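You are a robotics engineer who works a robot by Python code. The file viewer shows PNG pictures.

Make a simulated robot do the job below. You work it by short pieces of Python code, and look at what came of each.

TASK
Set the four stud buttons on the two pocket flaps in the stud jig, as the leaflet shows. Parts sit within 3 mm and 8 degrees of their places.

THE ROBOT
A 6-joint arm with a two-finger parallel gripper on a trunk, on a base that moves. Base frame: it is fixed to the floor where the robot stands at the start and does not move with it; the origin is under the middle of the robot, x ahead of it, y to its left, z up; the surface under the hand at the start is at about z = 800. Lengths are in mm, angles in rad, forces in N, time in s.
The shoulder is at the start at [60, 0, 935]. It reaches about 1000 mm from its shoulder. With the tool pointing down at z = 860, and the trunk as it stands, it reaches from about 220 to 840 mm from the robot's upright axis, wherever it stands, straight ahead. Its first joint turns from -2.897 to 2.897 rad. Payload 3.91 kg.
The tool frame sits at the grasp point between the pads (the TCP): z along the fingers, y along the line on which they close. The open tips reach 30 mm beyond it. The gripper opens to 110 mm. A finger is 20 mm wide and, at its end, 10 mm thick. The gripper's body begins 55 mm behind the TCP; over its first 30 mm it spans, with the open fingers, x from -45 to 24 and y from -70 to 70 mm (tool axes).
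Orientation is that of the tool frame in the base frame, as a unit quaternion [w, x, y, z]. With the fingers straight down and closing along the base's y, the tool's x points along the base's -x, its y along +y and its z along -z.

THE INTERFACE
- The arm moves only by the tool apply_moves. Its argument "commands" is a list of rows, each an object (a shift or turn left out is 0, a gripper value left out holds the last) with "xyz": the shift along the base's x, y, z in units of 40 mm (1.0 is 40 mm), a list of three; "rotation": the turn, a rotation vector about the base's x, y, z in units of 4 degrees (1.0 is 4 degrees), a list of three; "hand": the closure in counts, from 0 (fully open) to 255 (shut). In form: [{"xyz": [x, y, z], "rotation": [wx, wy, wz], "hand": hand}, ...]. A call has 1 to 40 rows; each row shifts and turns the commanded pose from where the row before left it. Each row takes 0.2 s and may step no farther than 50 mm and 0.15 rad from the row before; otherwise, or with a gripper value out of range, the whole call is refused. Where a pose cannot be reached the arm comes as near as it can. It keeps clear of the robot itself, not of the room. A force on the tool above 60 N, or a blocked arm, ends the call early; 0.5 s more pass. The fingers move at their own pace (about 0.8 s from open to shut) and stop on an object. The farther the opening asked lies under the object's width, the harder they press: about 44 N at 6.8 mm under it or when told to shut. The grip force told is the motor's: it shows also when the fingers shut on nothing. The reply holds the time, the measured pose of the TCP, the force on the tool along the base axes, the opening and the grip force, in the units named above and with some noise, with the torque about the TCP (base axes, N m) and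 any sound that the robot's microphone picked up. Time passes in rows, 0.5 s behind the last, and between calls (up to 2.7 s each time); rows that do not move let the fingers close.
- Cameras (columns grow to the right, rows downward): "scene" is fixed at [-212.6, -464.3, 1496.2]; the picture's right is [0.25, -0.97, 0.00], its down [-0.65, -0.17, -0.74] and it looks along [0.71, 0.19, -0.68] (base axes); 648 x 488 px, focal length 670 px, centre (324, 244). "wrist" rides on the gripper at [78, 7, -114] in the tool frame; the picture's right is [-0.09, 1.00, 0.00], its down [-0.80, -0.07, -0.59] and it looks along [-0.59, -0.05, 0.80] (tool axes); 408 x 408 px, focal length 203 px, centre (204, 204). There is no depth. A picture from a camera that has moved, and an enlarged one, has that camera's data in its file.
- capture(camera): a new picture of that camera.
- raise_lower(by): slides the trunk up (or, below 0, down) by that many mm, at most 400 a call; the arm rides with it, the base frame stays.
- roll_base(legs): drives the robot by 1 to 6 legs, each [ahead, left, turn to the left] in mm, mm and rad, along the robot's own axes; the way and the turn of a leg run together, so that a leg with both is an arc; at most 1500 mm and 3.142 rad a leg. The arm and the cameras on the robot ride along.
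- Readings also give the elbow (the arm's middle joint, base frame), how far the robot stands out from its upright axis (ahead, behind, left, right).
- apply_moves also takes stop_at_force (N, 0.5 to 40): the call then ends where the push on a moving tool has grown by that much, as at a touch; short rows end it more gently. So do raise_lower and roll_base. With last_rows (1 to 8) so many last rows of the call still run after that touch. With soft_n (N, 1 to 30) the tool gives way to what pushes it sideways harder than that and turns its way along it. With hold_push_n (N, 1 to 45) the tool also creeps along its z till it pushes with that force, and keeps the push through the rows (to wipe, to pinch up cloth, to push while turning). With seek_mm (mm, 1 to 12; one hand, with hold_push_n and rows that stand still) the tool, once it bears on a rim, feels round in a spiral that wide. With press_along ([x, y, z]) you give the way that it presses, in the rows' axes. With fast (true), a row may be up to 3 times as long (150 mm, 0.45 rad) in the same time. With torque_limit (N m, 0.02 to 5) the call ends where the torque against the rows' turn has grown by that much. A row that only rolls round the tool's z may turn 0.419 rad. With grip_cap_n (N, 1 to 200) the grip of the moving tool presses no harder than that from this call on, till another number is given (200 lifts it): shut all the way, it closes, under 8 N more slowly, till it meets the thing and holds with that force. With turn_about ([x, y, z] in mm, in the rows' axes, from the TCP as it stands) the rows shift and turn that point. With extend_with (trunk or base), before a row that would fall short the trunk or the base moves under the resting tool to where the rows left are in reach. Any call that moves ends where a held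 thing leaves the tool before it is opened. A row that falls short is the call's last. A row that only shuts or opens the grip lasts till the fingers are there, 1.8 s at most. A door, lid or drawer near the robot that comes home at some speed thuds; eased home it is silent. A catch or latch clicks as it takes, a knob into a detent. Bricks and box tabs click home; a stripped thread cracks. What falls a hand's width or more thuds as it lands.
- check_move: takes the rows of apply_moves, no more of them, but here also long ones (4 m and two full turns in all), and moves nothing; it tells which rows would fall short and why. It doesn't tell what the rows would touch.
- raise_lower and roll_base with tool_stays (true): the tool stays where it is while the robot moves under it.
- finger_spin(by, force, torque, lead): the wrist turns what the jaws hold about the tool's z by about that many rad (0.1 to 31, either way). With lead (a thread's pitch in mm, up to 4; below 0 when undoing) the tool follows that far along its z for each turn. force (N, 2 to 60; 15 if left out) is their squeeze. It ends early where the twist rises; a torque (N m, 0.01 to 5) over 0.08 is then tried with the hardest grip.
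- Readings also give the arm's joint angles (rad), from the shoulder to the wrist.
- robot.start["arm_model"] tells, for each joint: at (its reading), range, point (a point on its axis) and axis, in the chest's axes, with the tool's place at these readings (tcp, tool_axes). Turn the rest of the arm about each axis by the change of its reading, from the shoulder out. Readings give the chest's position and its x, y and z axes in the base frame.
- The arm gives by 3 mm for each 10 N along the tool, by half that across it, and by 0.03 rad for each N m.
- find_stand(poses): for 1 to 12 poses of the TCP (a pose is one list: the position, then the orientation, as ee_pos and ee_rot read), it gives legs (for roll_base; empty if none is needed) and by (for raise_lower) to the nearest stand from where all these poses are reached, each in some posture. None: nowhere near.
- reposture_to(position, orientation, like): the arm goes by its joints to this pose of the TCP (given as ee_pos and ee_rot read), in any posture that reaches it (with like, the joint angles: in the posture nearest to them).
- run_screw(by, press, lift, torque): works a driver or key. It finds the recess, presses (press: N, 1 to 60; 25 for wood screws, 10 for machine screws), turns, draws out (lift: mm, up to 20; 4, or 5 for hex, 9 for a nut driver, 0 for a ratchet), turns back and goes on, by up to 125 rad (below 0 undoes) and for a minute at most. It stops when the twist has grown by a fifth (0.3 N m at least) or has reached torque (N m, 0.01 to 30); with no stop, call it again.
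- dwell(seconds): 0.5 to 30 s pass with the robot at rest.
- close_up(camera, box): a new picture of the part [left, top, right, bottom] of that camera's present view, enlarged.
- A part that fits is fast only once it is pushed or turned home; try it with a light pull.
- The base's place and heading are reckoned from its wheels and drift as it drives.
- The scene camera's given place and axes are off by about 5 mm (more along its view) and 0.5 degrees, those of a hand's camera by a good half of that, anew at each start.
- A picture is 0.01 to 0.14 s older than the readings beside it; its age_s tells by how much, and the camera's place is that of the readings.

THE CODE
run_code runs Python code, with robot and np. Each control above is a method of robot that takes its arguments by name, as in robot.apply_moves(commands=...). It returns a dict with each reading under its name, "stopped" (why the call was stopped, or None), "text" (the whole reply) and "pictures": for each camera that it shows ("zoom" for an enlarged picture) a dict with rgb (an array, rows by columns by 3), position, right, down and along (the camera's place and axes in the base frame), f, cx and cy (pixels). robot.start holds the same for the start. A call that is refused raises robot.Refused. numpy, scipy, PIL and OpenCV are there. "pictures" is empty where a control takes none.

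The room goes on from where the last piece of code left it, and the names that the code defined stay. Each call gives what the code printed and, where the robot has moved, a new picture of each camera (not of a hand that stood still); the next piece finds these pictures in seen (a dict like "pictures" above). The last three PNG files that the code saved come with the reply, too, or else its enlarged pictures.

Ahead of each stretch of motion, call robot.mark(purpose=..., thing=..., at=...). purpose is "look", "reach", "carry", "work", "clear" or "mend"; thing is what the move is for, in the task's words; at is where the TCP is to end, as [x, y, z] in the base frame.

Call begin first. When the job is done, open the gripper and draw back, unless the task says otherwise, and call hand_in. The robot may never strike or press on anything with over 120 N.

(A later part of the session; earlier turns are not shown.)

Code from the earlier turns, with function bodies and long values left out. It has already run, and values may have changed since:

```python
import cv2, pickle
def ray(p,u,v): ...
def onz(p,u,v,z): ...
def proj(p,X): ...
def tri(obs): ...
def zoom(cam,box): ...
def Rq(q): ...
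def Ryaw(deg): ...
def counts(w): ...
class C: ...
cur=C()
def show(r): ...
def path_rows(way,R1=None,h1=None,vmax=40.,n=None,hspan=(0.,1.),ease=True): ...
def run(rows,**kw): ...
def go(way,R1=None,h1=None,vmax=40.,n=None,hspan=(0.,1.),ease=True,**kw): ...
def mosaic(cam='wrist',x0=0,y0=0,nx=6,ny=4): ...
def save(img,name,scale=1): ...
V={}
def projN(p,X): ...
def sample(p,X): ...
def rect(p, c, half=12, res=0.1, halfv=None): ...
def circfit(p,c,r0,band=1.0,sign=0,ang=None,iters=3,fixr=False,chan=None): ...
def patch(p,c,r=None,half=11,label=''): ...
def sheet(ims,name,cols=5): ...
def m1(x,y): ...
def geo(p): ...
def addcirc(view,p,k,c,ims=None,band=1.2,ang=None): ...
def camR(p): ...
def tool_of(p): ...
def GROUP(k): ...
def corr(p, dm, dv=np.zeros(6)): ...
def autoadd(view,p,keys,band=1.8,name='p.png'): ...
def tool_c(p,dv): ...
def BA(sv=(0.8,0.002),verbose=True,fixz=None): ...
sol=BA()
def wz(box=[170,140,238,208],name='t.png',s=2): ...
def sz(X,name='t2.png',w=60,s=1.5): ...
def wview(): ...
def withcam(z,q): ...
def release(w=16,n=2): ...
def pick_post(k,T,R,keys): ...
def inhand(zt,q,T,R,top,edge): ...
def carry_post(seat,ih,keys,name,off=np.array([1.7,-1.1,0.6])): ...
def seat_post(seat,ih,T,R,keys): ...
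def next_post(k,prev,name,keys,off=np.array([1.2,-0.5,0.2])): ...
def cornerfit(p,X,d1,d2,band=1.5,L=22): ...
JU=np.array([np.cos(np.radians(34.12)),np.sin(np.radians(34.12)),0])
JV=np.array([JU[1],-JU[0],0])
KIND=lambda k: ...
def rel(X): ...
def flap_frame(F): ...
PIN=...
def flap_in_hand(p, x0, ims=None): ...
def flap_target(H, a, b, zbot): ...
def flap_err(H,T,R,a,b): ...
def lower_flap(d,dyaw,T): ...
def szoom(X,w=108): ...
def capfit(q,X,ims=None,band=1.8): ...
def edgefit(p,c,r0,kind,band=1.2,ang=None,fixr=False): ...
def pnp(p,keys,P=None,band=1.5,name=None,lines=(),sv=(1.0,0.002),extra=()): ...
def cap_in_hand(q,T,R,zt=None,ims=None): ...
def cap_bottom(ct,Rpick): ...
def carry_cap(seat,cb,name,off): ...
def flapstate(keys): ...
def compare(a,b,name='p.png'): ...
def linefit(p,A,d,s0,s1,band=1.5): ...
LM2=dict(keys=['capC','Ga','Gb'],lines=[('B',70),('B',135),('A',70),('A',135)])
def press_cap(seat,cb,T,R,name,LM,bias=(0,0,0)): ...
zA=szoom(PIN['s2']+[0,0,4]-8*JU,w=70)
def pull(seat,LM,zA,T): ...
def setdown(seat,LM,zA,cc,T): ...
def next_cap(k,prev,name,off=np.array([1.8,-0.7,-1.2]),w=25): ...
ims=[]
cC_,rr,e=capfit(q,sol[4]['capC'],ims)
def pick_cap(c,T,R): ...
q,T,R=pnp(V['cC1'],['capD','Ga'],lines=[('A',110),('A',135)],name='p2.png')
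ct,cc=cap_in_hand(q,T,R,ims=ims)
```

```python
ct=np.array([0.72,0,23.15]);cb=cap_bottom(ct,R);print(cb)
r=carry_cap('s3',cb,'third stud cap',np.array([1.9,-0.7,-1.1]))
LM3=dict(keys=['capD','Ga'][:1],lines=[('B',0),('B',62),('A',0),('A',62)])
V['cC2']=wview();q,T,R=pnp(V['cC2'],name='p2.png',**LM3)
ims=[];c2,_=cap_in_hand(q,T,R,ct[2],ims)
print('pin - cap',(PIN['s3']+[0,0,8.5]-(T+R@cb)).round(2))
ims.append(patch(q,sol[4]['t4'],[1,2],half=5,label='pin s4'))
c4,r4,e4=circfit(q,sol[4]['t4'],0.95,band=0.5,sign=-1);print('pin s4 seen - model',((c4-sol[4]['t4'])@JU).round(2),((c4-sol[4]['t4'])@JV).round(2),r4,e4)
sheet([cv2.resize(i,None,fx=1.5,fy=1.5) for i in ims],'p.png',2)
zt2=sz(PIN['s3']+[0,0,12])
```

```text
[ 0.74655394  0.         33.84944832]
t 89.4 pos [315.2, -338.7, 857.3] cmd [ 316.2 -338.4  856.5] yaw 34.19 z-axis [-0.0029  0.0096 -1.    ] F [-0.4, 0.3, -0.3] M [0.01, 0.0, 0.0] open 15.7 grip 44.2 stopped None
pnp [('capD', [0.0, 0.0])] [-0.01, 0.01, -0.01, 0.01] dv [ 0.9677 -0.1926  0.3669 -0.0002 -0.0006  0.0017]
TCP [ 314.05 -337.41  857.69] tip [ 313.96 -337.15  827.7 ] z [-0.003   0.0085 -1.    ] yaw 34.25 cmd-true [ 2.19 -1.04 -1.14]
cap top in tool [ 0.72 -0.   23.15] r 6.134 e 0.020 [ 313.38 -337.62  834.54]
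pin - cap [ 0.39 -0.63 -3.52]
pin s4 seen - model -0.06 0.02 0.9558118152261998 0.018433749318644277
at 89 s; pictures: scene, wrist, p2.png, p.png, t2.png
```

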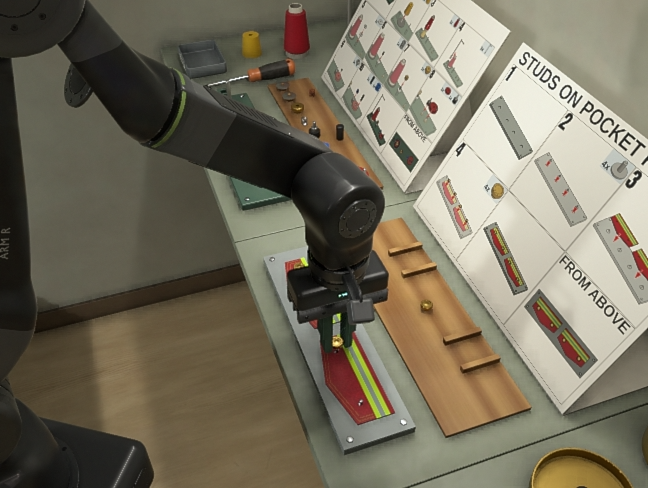

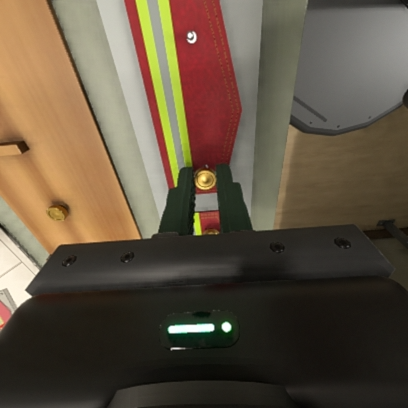

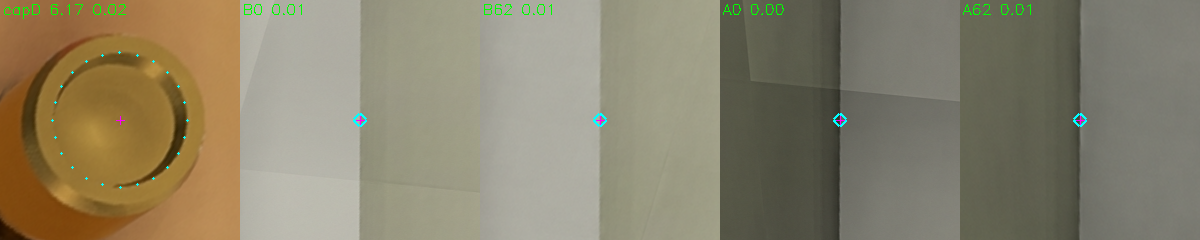

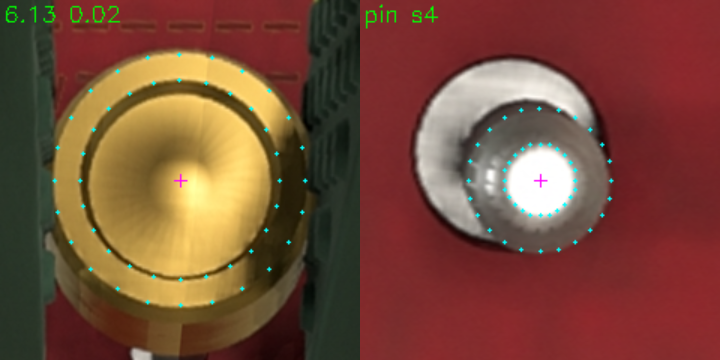

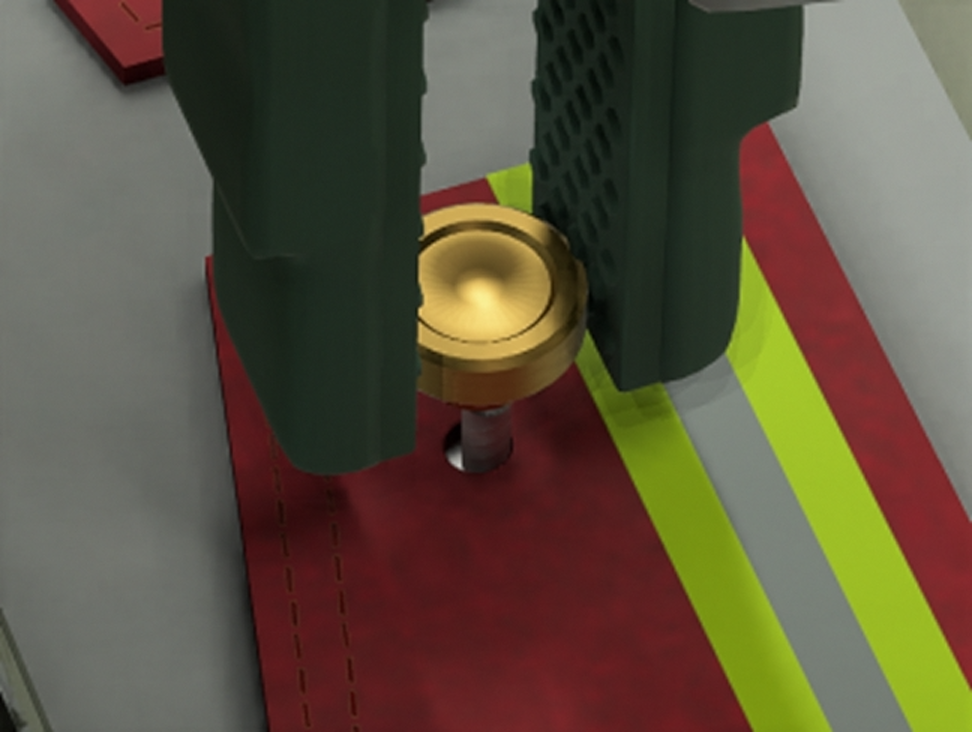

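```python
q,T,R,r=press_cap('s3',cb,T,R,'third stud cap',LM3,bias=0.06*JV-0.05*JU)
zA=szoom(PIN['s3']+[0,0,4]-8*JU,w=70);zt2=sz(PIN['s3']+[0,0,12])
```

```text
t 91.7 pos [314.0, -339.5, 848.0] cmd [ 316.6 -339.1  840.6] yaw 34.30 z-axis [-0.0024  0.0076 -1.    ] F [0.2, 0.1, 14.8] M [0.03, 0.02, -0.02] open 15.7 grip 44.5 stopped None
   > mean force: [-0.5, 0.67, 15.3]
   > heard: snap
pnp [('capD', [-0.1, 0.1])] [-0.01, 0.03, -0.01, -0.0] dv [ 0.6653  0.2432  0.3544 -0.0007 -0.0015  0.001 ]
TCP [ 314.29 -338.49  847.76] tip [ 314.25 -338.25  817.76] z [-0.0015  0.008  -1.    ] yaw 34.28 cmd-true [ 2.33 -0.65 -7.16]
cap top in tool [ 0.72  0.   23.15] r 6.139 e 0.020 [ 313.66 -338.71  824.61]
cap top - seat [-0.04 -0.45 12.79]
at 92 s; pictures: scene, wrist, t2.png
```

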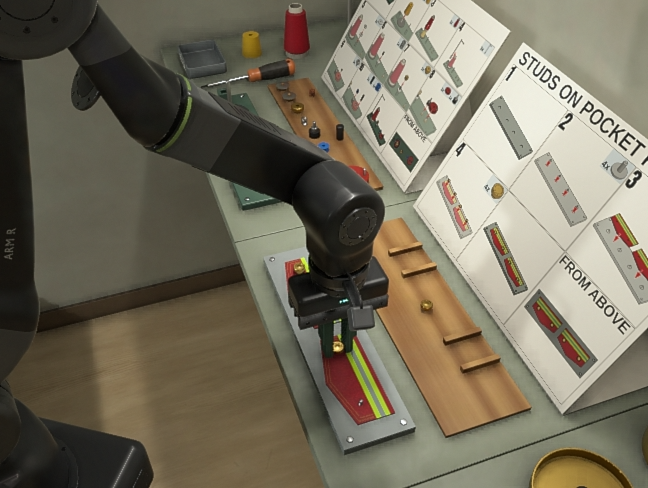

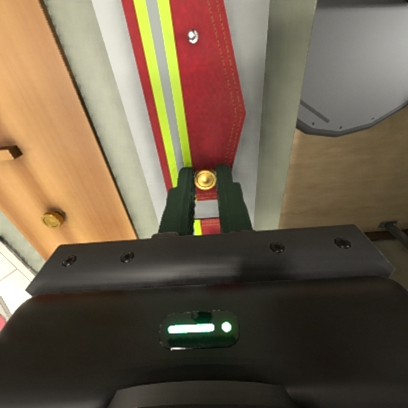

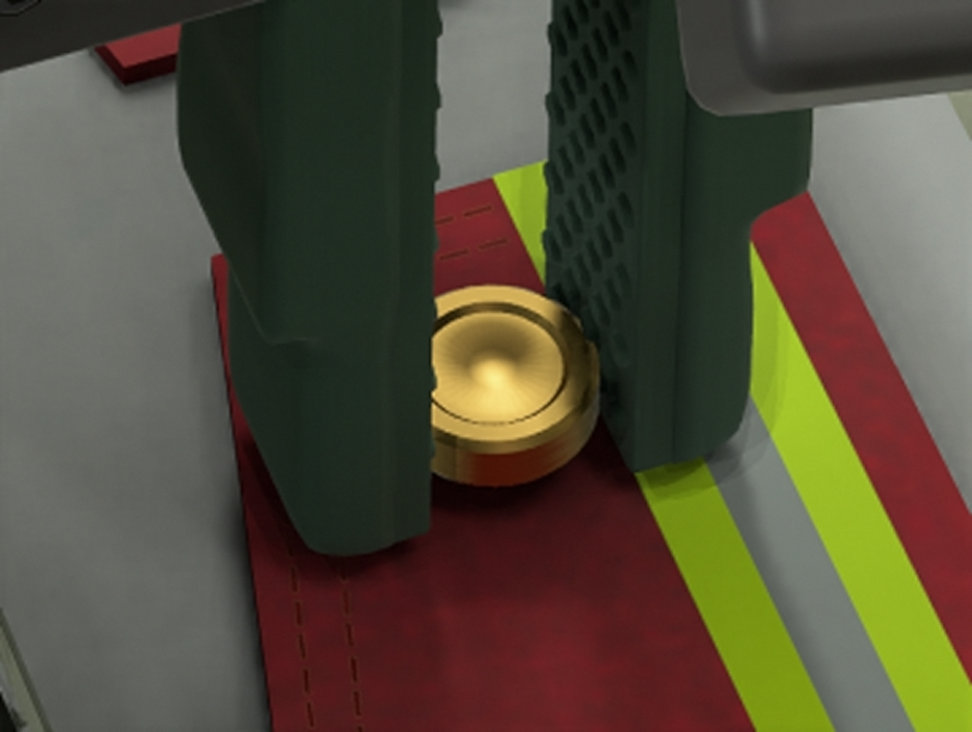

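```python
q,T,R,cc=pull('s3',LM3,zA,T+[0,0,0.7])
```

```text
t 93.2 pos [315.2, -338.7, 847.5] cmd [ 316.6 -339.1  848.8] yaw 34.19 z-axis [-0.0029  0.0096 -1.    ] F [0.0, 0.1, -0.4] M [-0.02, -0.01, 0.01] open 15.7 grip 43.9 stopped None
pnp [('capD', [-0.0, -0.0])] [0.01, -0.0, 0.02, -0.02] dv [-0.5155 -0.0057 -0.8646 -0.0001  0.0005 -0.0017]
TCP [ 314.41 -338.47  849.44] tip [ 314.34 -338.19  819.45] z [-0.0023  0.0094 -1.    ] yaw 34.29 cmd-true [ 2.21 -0.68 -0.68]
cap top in tool [ 0.71 -0.01 23.15] r 6.140 e 0.021 [ 313.77 -338.66  826.3 ]
cap top - seat [ 0.08 -0.4  14.47]
at 93 s; pictures: scene, wrist, p.png
```

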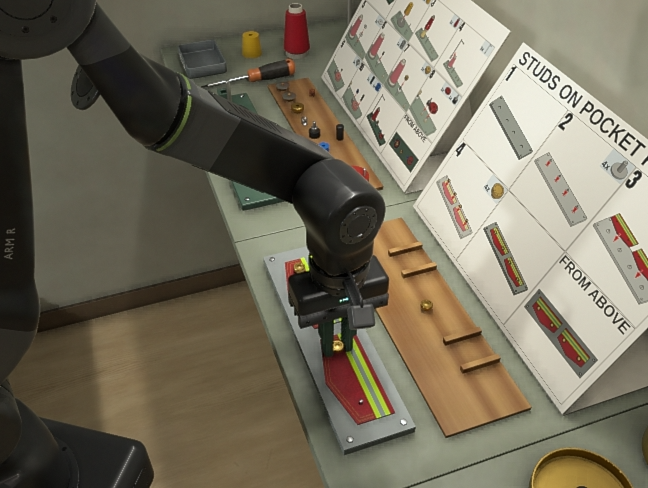

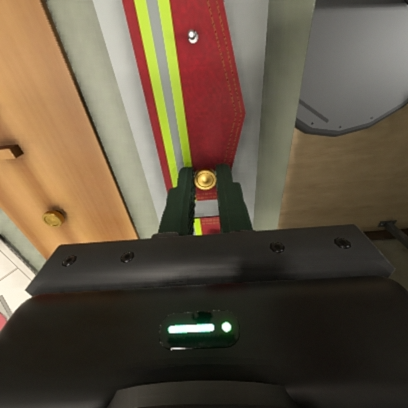

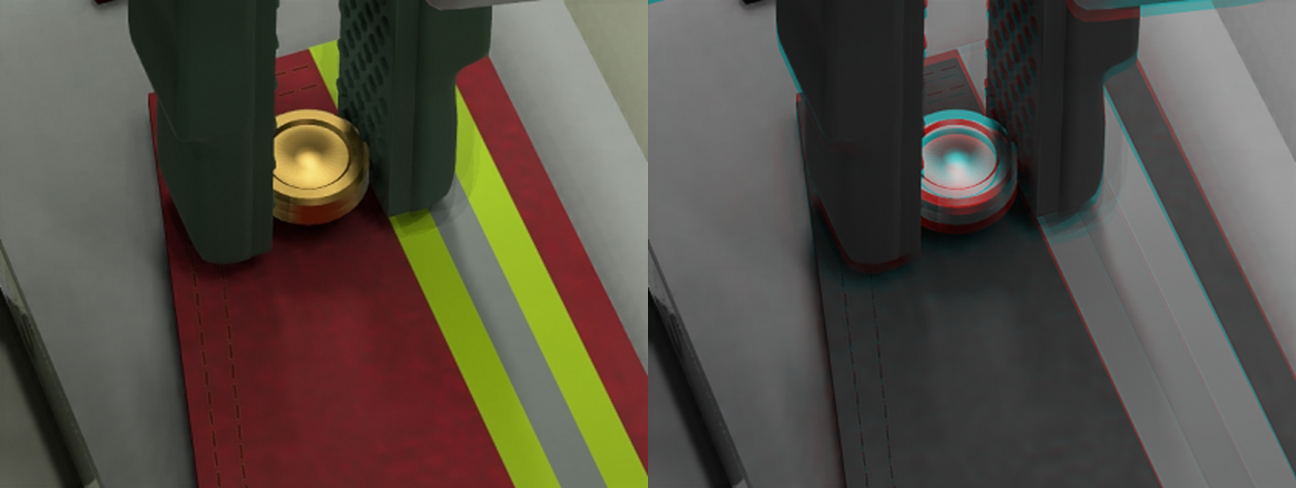

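```python
q,T,R,cc=setdown('s3',LM3,zA,cc+0.15*np.array([0,1,0]),T)
```

```text
t 94.1 pos [315.7, -338.7, 847.2] cmd [ 316.6 -339.   845.6] yaw 34.30 z-axis [-0.0029  0.0096 -1.    ] F [0.2, 0.2, 5.0] M [-0.01, 0.01, 0.0] open 15.7 grip 43.8 stopped None
pnp [('capD', [0.0, -0.0])] [-0.01, 0.01, 0.01, -0.01] dv [-0.3308  0.4615  0.05    0.0001  0.0005  0.0002]
TCP [ 314.72 -338.25  847.96] tip [ 314.66 -337.98  817.96] z [-0.0021  0.0091 -1.    ] yaw 34.28 cmd-true [ 1.84 -0.7  -2.39]
cap top in tool [ 0.71 -0.01 23.15] r 6.140 e 0.019 [ 314.09 -338.45  824.81]
cap top - seat [ 0.39 -0.19 12.98]
at 94 s; pictures: scene, wrist, p.png
```

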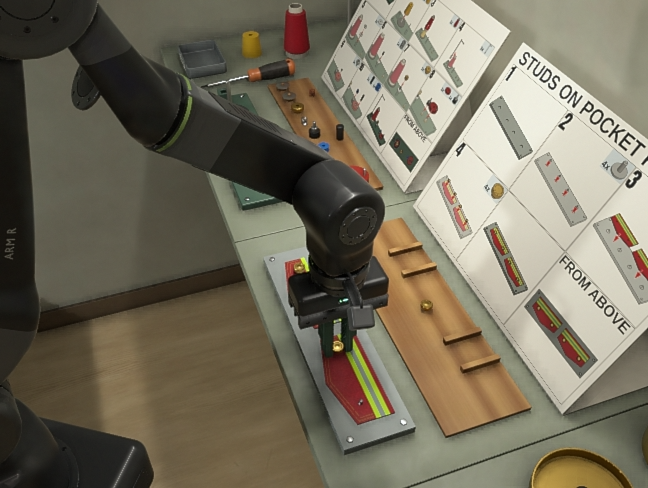

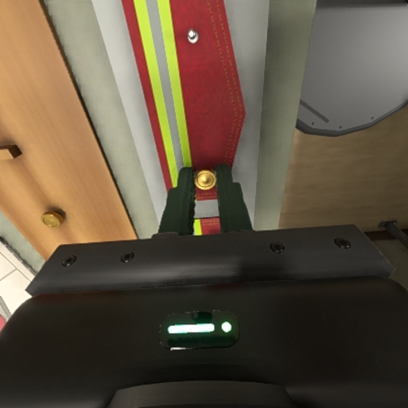

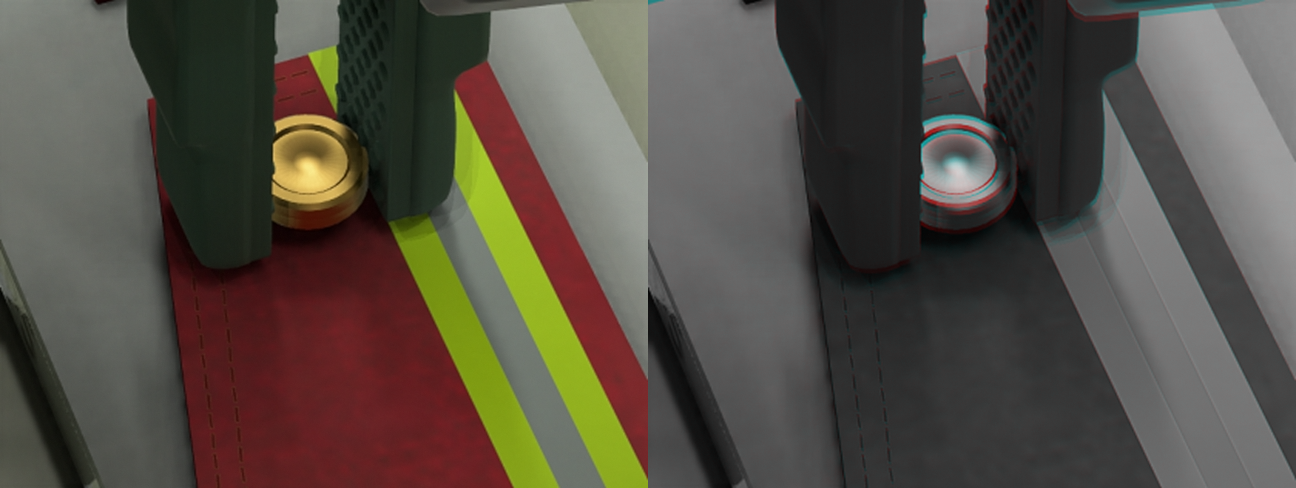

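```python
r=next_cap('capD','third stud cap','fourth stud cap',off=np.array([1.8,-0.8,-1.2]))
V['cD0']=wview();q,T,R=pnp(V['cD0'],['capD'],lines=[('A',150)],name='p.png')
zt=wz();zt2=sz((PIN['s3']+PIN['s4'])/2,w=130)
```

```text
t 94.9 pos [315.4, -338.0, 847.5] cmd [ 316.6 -339.   846.8] yaw 34.33 z-axis [-0.0012  0.0038 -1.    ] F [-0.7, 0.0, -0.2] M [-0.02, 0.01, 0.02] open 25.4 grip 0.1 stopped None
t 97.1 pos [424.3, -437.7, 851.1] cmd [ 425.  -439.7  851.8] yaw 34.33 z-axis [-0.0012  0.0038 -1.    ] F [-0.6, 0.3, 0.4] M [0.01, -0.02, 0.02] open 25.4 grip 0.1 stopped None
pnp [('capD', [0.0, 0.0])] [] dv [ 0.4037  0.2246  0.2408  0.0002 -0.0003 -0.    ]
TCP [ 423.8  -438.66  852.12] tip [ 423.72 -438.45  822.12] z [-0.0027  0.0068 -1.    ] yaw 34.27 cmd-true [ 1.2  -1.01 -0.32]
at 97 s; pictures: scene, wrist, p.png, t.png, t2.png
```

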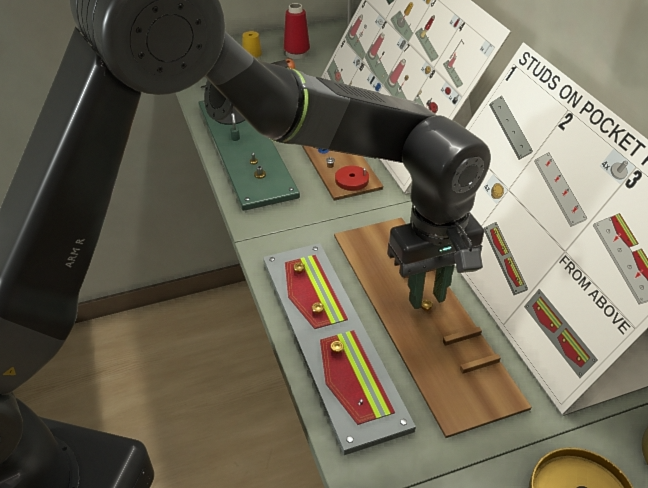

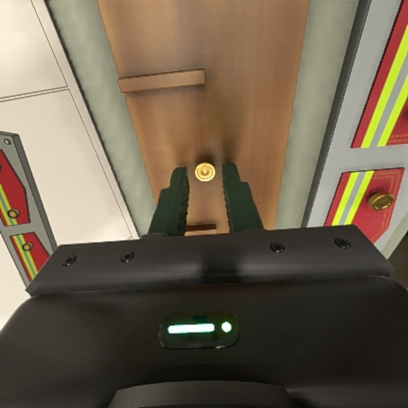

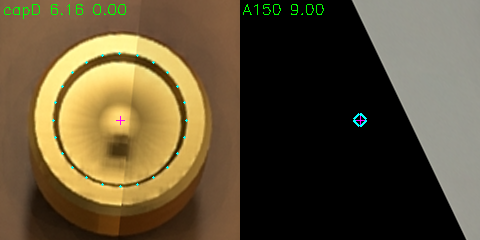

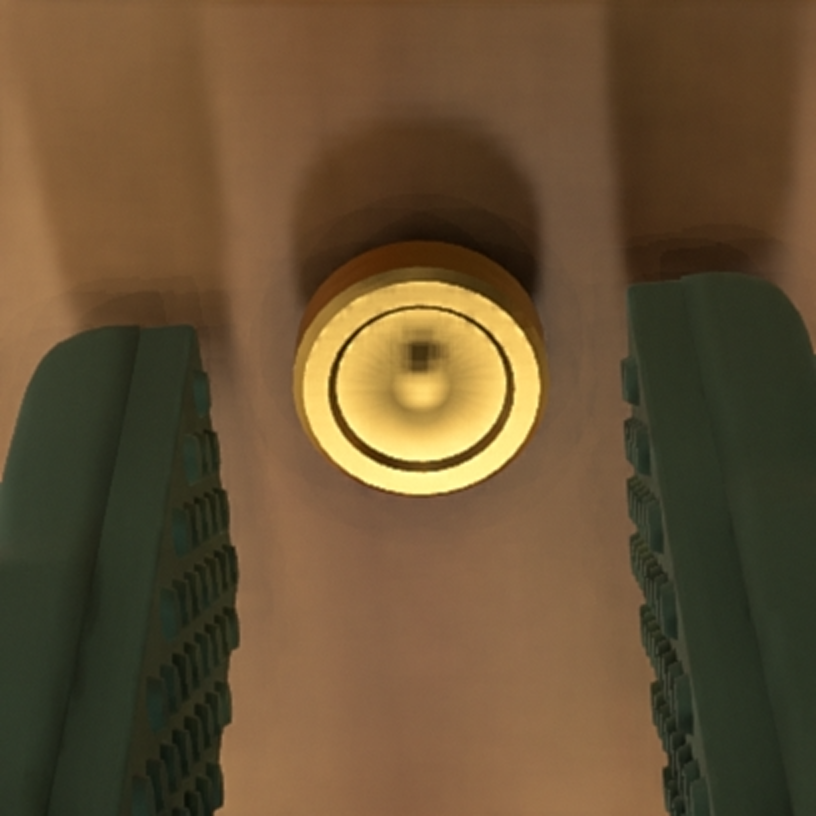

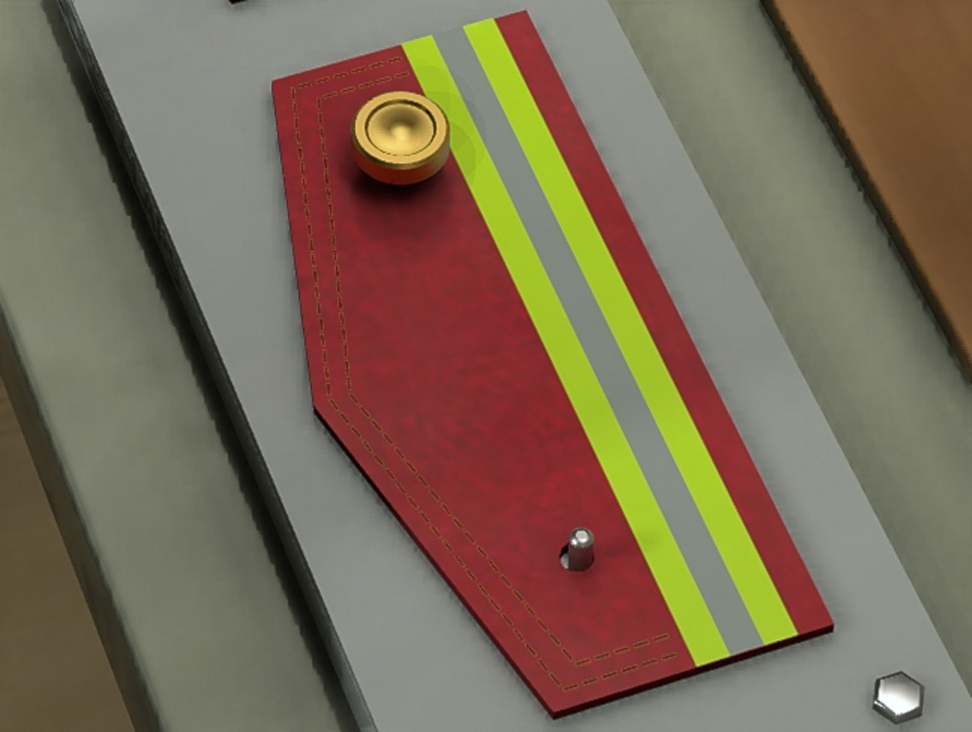

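```python
z4=szoom(sol[4]['t4']);c4,r4,e4=circfit(z4,sol[4]['t4'],0.95,band=0.6,sign=-1)
print('pin s4 seen - model',((c4-sol[4]['t4'])@JU).round(2),((c4-sol[4]['t4'])@JV).round(2),r4,e4)
ims=[patch(z4,c4,[r4,2],half=5,label='pin s4')]
cD_,rr,e=capfit(q,sol[4]['capD'],ims)
r=pick_cap(cD_+0.15*JU,T,R)
V['cD1']=wview();q,T,R=pnp(V['cD1'],['capD'],lines=[('B',60),('B',120)],name='p2.png')
ct,cc=cap_in_hand(q,T,R,ims=ims);ims.append(patch(szoom(cc),cc,[6.13,7.72],label='scene'))
sheet([cv2.resize(i,None,fx=1.5,fy=1.5) for i in ims],'p.png',4)
zt=wz()
```

```text
pin s4 seen - model 0.34 -0.01 0.9389915735730855 0.03817422976724544
[ -0.4   -0.33 -12.7 ]
t 98.9 pos [424.1, -438.4, 839.3] cmd [ 424.6 -440.   839.1] yaw 34.30 z-axis [-0.0037  0.0051 -1.    ] F [0.0, -0.2, 0.1] M [0.0, 0.0, 0.0] open 15.5 grip 44.5 stopped None
pnp [('capD', [-0.1, -0.0])] [0.01, -0.0] dv [-0.3217  0.2327  1.217   0.0005  0.0003 -0.0002]
TCP [ 423.62 -438.67  840.42] tip [ 423.52 -438.5   810.42] z [-0.0032  0.0059 -1.    ] yaw 34.26 cmd-true [ 0.99 -1.33 -1.32]
cap top in tool [ 0.47 -0.08 24.05] r 6.181 e 0.001 [ 423.2  -438.86  816.37]
at 99 s; pictures: scene, wrist, p2.png, p.png, t.png
```

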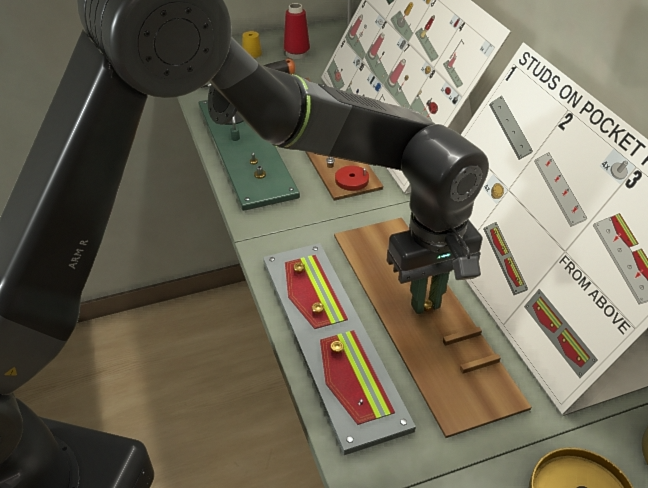

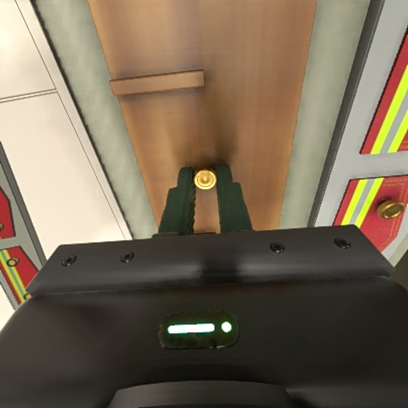

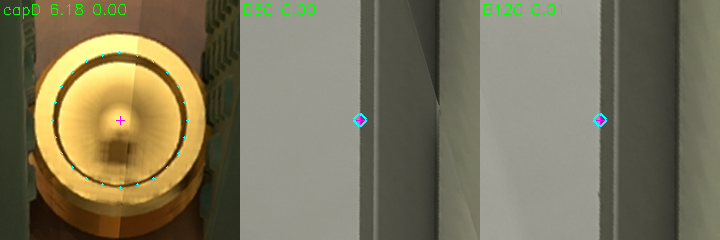

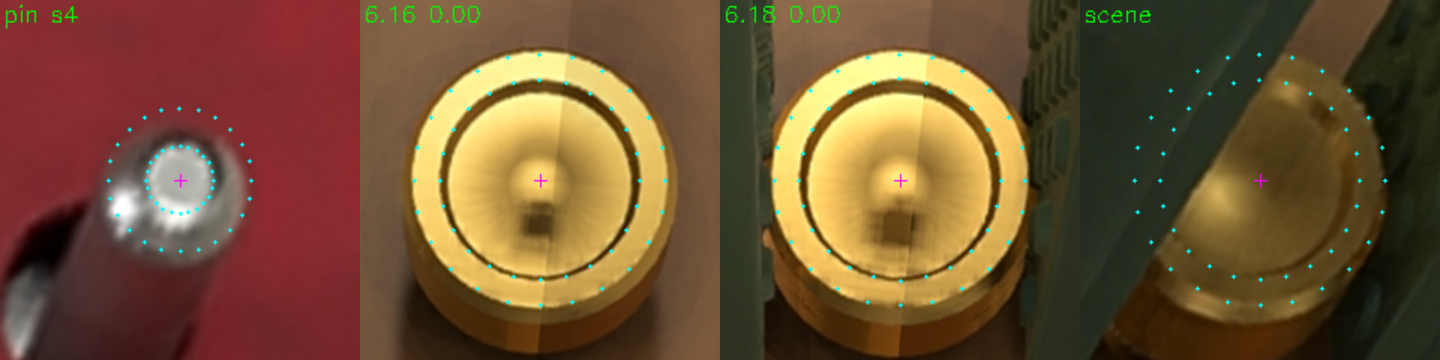

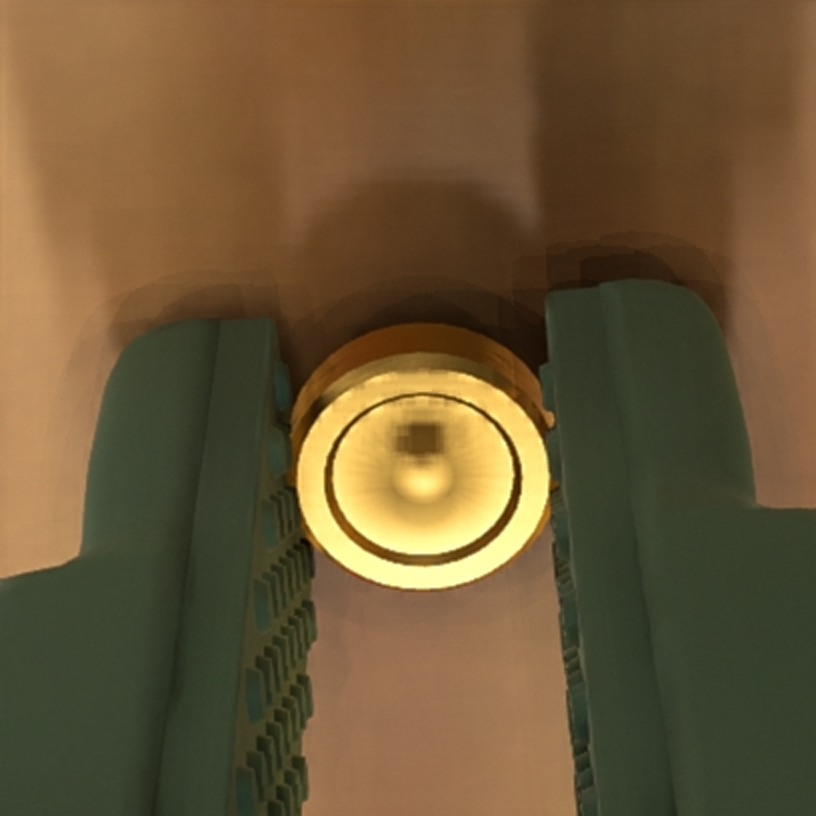

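```python
PIN['s4']=PIN['s4']+0.3*JU
ct,_=cap_in_hand(q,T,R,23.2);cb=cap_bottom(ct,R);print(cb)
r=carry_cap('s4',cb,'fourth stud cap',np.array([2.0,-0.9,-1.1]))
LM4=dict(keys=['cC','cD'],lines=[('B',-15),('A',-15)])
V['cD2']=wview();q,T,R=pnp(V['cD2'],name='p2.png',**LM4)
ims=[];c2,_=cap_in_hand(q,T,R,ct[2],ims)
print('pin - cap',(PIN['s4']+[0,0,8.5]-(T+R@cb)).round(2))
zt=wz();zt2=sz(PIN['s4']+[0,0,12])
```

```text
cap top in tool [ 0.96 -0.04 23.2 ] r 6.142 e 0.000 [ 422.77 -439.11  817.22]
[ 0.96334887 -0.04268181 33.89887437]
t 101.5 pos [246.8, -384.4, 855.5] cmd [ 247.1 -385.7  856.6] yaw 34.30 z-axis [-0.0037  0.0051 -1.    ] F [-0.7, 0.0, 0.5] M [0.01, 0.01, 0.0] open 15.5 grip 43.8 stopped None
pnp [('cC', [0.1, 0.1]), ('cD', [0.0, -0.1])] [-0.01, -0.0] dv [-0.1562  0.3458 -0.0595  0.0001 -0.0001  0.0008]
TCP [ 245.74 -384.14  856.68] tip [ 245.56 -383.95  826.68] z [-0.006   0.0065 -1.    ] yaw 34.30 cmd-true [ 1.36 -1.58 -0.08]
cap top in tool [ 0.95 -0.01 23.2 ] r 6.136 e 0.018 [ 244.82 -384.53  833.48]
pin - cap [-0.43 -0.91 -2.46]
at 101 s; pictures: scene, wrist, p2.png, t.png, t2.png
```

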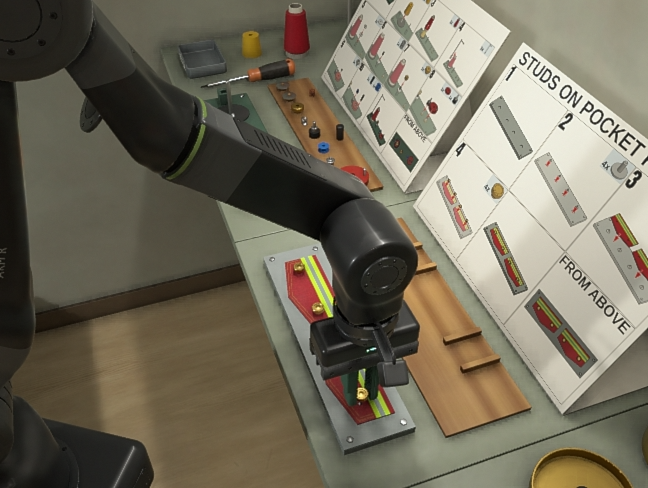

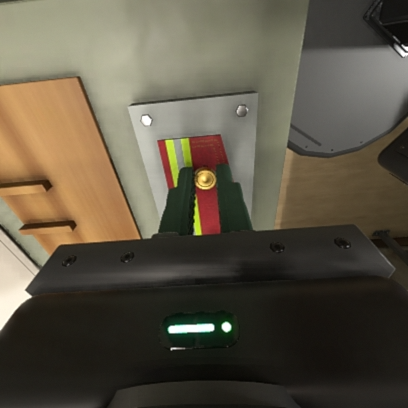

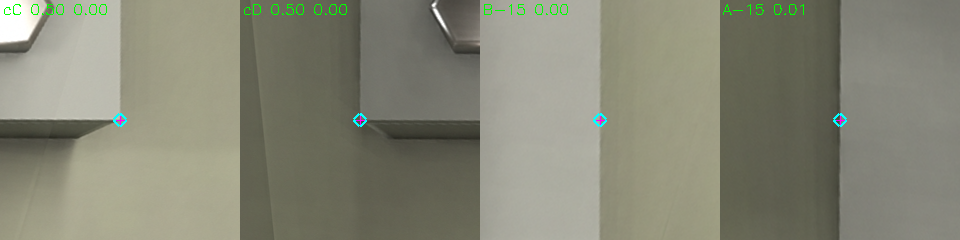

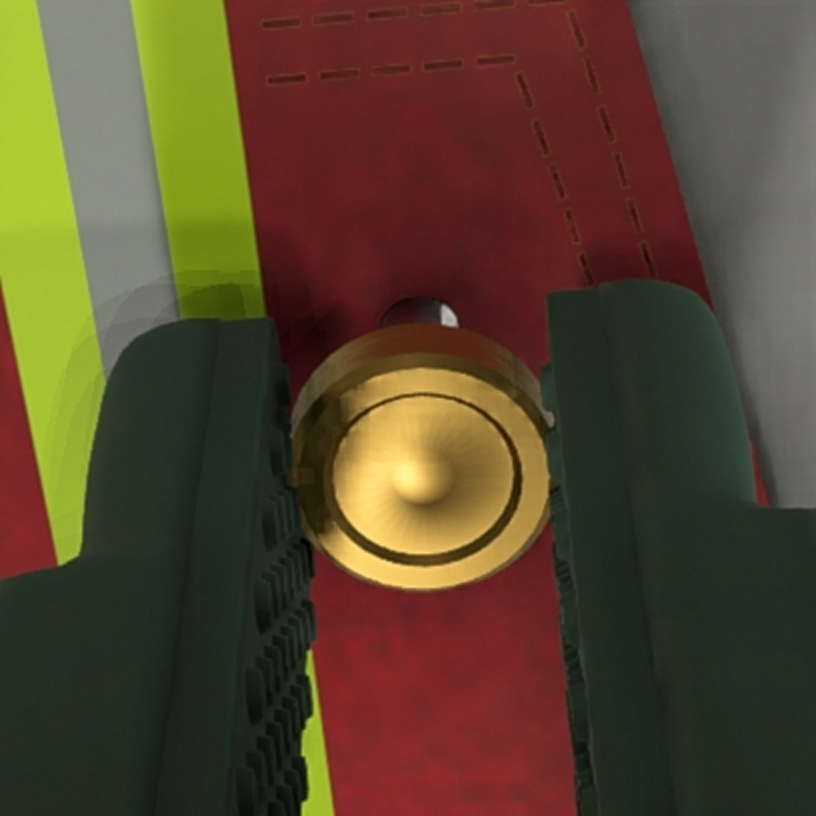

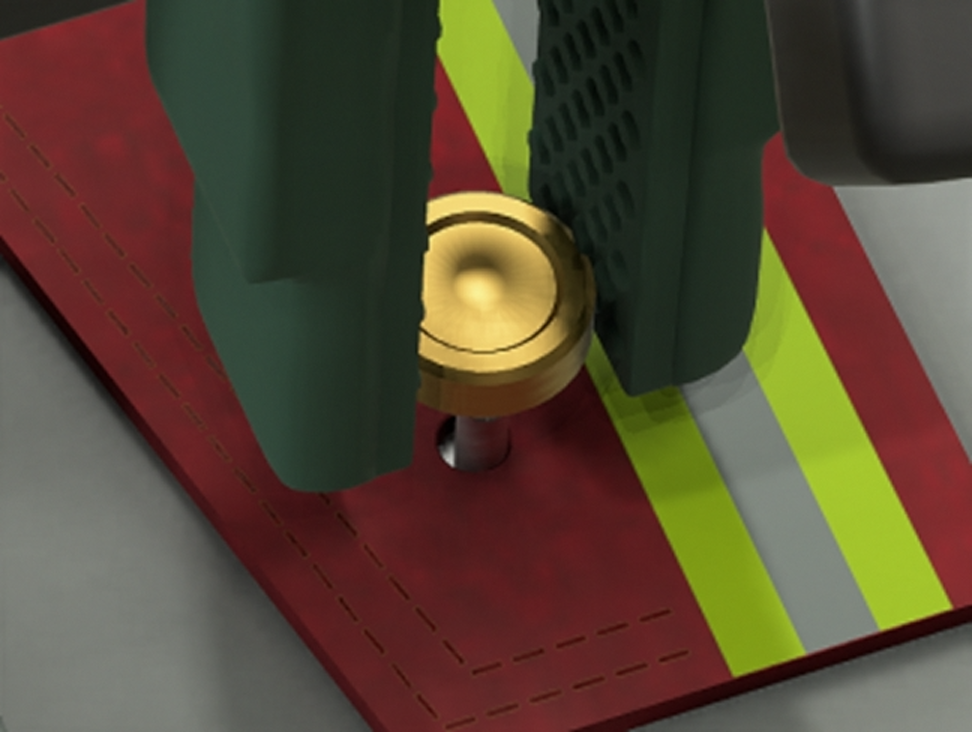

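```python
def press_cap(seat,cb,T,R,name,LM,bias=(0,0,0)):
    d=PIN[seat]-(T+R@cb)+np.array(bias)
    tot=(T+R@cb)[2]-813.7+6.8
    w=np.array([.6,1.2,1.8,2.0,2.2,2.2,2.2,2.0,1.5]);w=w/w.sum()*tot;fx=[.75,.25]+[0]*7
    robot.mark(purpose='work',thing=name,at=np.r_[(T+d)[:2],813.7+cb[2]].round(1).tolist())
    rows=[{'xyz':[d[0]*a/40,d[1]*a/40,-b/40]} for a,b in zip(fx,w)]+[{},{}]
    r=run(rows,stop_at_force=22)
    p=wview();q,T,R=pnp(p,**LM)
    c2,cc=cap_in_hand(q,T,R,ct[2]);print('cap top - seat',(cc-sol[4][seat]).round(2))
    return q,T,R,r
q,T,R,r=press_cap('s4',cb,T,R,'fourth stud cap',LM4,bias=(0.15,0.15,0))
zA=szoom(PIN['s4']+[0,0,4]-8*JU,w=70);zt2=sz(PIN['s4']+[0,0,12])
```

```text
t 103.8 pos [245.5, -386.7, 847.0] cmd [ 246.8 -386.5  840.7] yaw 34.19 z-axis [ 0.0007  0.0044 -1.    ] F [-0.3, 0.9, 14.8] M [0.08, 0.0, 0.01] open 15.5 grip 44.4 stopped None
   > mean force: [0.51, 0.43, 15.37]
   > heard: snap
pnp [('cC', [-0.1, 0.2]), ('cD', [0.2, -0.1])] [0.01, -0.02] dv [-0.5636 -0.04   -0.0929 -0.0005  0.0006  0.0011]
TCP [ 244.97 -385.47  847.7 ] tip [ 244.88 -385.33  817.7 ] z [-0.0029  0.0049 -1.    ] yaw 34.33 cmd-true [ 1.85 -1.01 -6.99]
cap top in tool [ 0.94 -0.02 23.2 ] r 6.142 e 0.019 [ 244.13 -385.91  824.5 ]
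cap top - seat [-0.08 -0.58 12.68]
at 104 s; pictures: scene, wrist, t2.png
```

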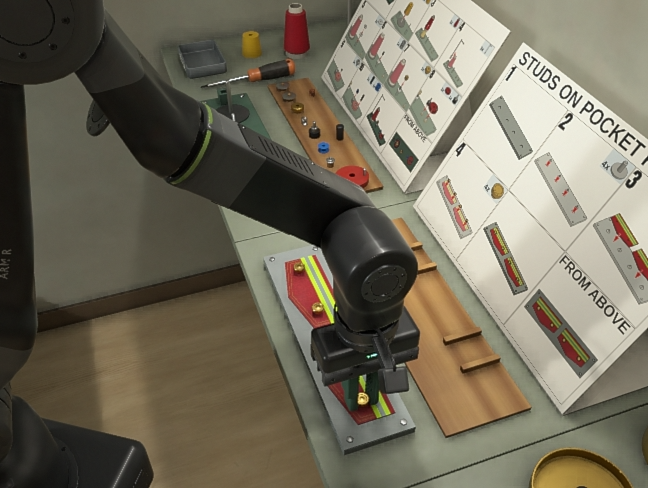

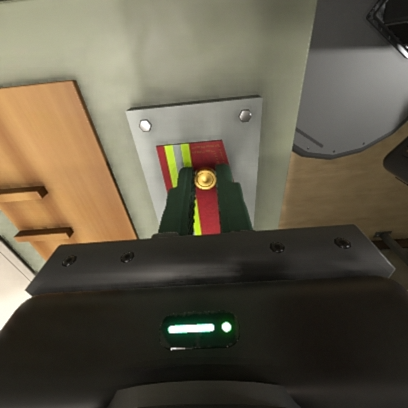

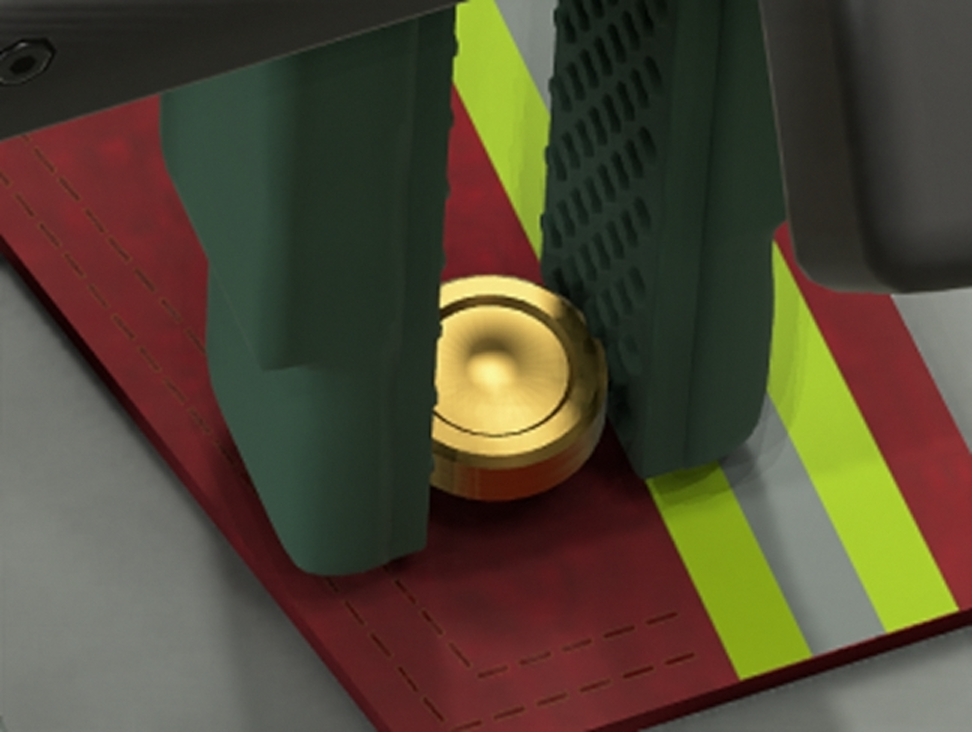

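```python
q,T,R,cc=pull('s4',LM4,zA,T+[0,0,0.8])
```

```text
t 104.8 pos [244.8, -385.8, 848.8] cmd [ 246.8 -386.5  848.8] yaw 34.19 z-axis [-0.0029  0.0096 -1.    ] F [-0.9, 0.3, 0.3] M [0.05, 0.01, -0.02] open 15.5 grip 43.9 stopped None
pnp [('cC', [-0.0, 0.1]), ('cD', [0.1, -0.1])] [0.01, -0.01] dv [ 0.7876  0.2168 -0.0866 -0.0001 -0.0003  0.0004]
TCP [ 245.09 -385.91  849.2 ] tip [ 244.99 -385.67  819.2 ] z [-0.0033  0.008  -1.    ] yaw 34.29 cmd-true [ 1.72 -0.57 -0.4 ]
cap top in tool [ 0.95 -0.01 23.2 ] r 6.141 e 0.021 [ 244.24 -386.27  826.  ]
cap top - seat [ 0.02 -0.95 14.17]
at 105 s; pictures: scene, wrist, p.png
```

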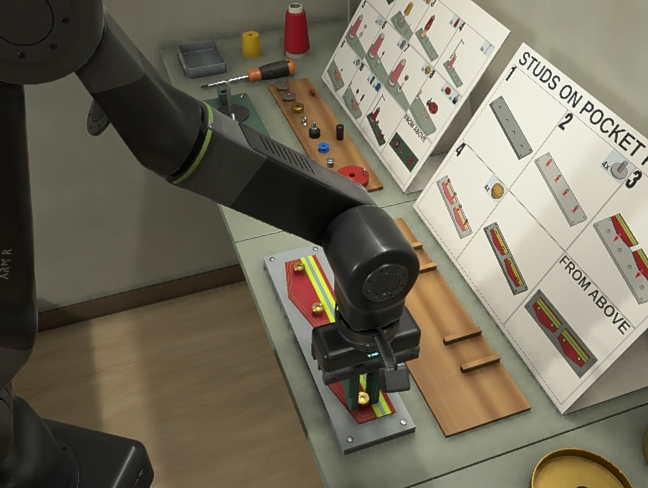

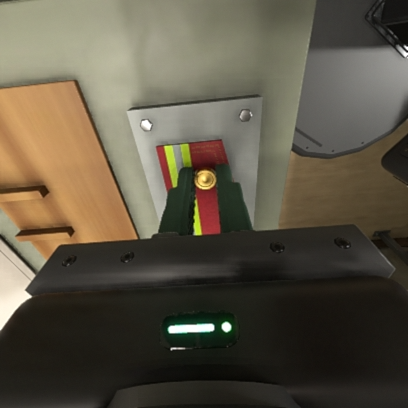

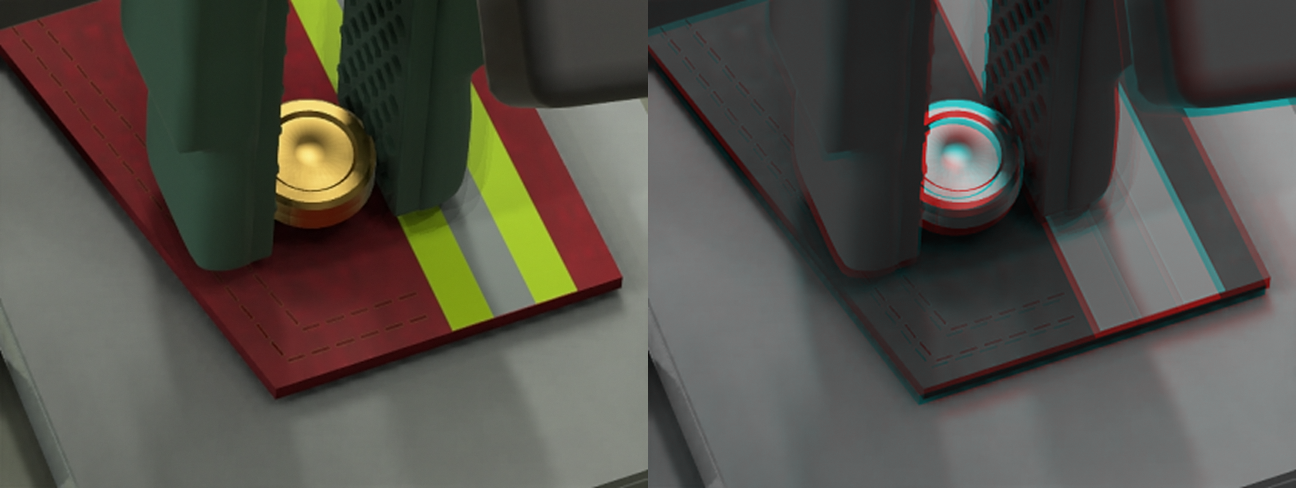

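```python
q,T,R,cc=setdown('s4',LM4,zA,cc,T)
```

```text
t 105.7 pos [245.8, -385.1, 846.4] cmd [ 246.8 -386.   845.9] yaw 34.19 z-axis [-0.0024  0.0076 -1.    ] F [-0.2, 0.0, 4.9] M [0.0, 0.0, -0.01] open 15.5 grip 44.2 stopped None
pnp [('cC', [-0.1, 0.0]), ('cD', [0.0, -0.0])] [0.0, 0.0] dv [-0.6834 -0.2579  0.9722 -0.0002  0.0002  0.0003]
TCP [ 245.33 -385.04  848.03] tip [ 245.23 -384.89  818.03] z [-0.0034  0.005  -1.    ] yaw 34.28 cmd-true [ 1.47 -0.94 -2.13]
cap top in tool [ 0.95 -0.02 23.2 ] r 6.140 e 0.019 [ 244.48 -385.47  824.84]
cap top - seat [ 0.26 -0.15 13.01]
at 106 s; pictures: scene, wrist, p.png
```

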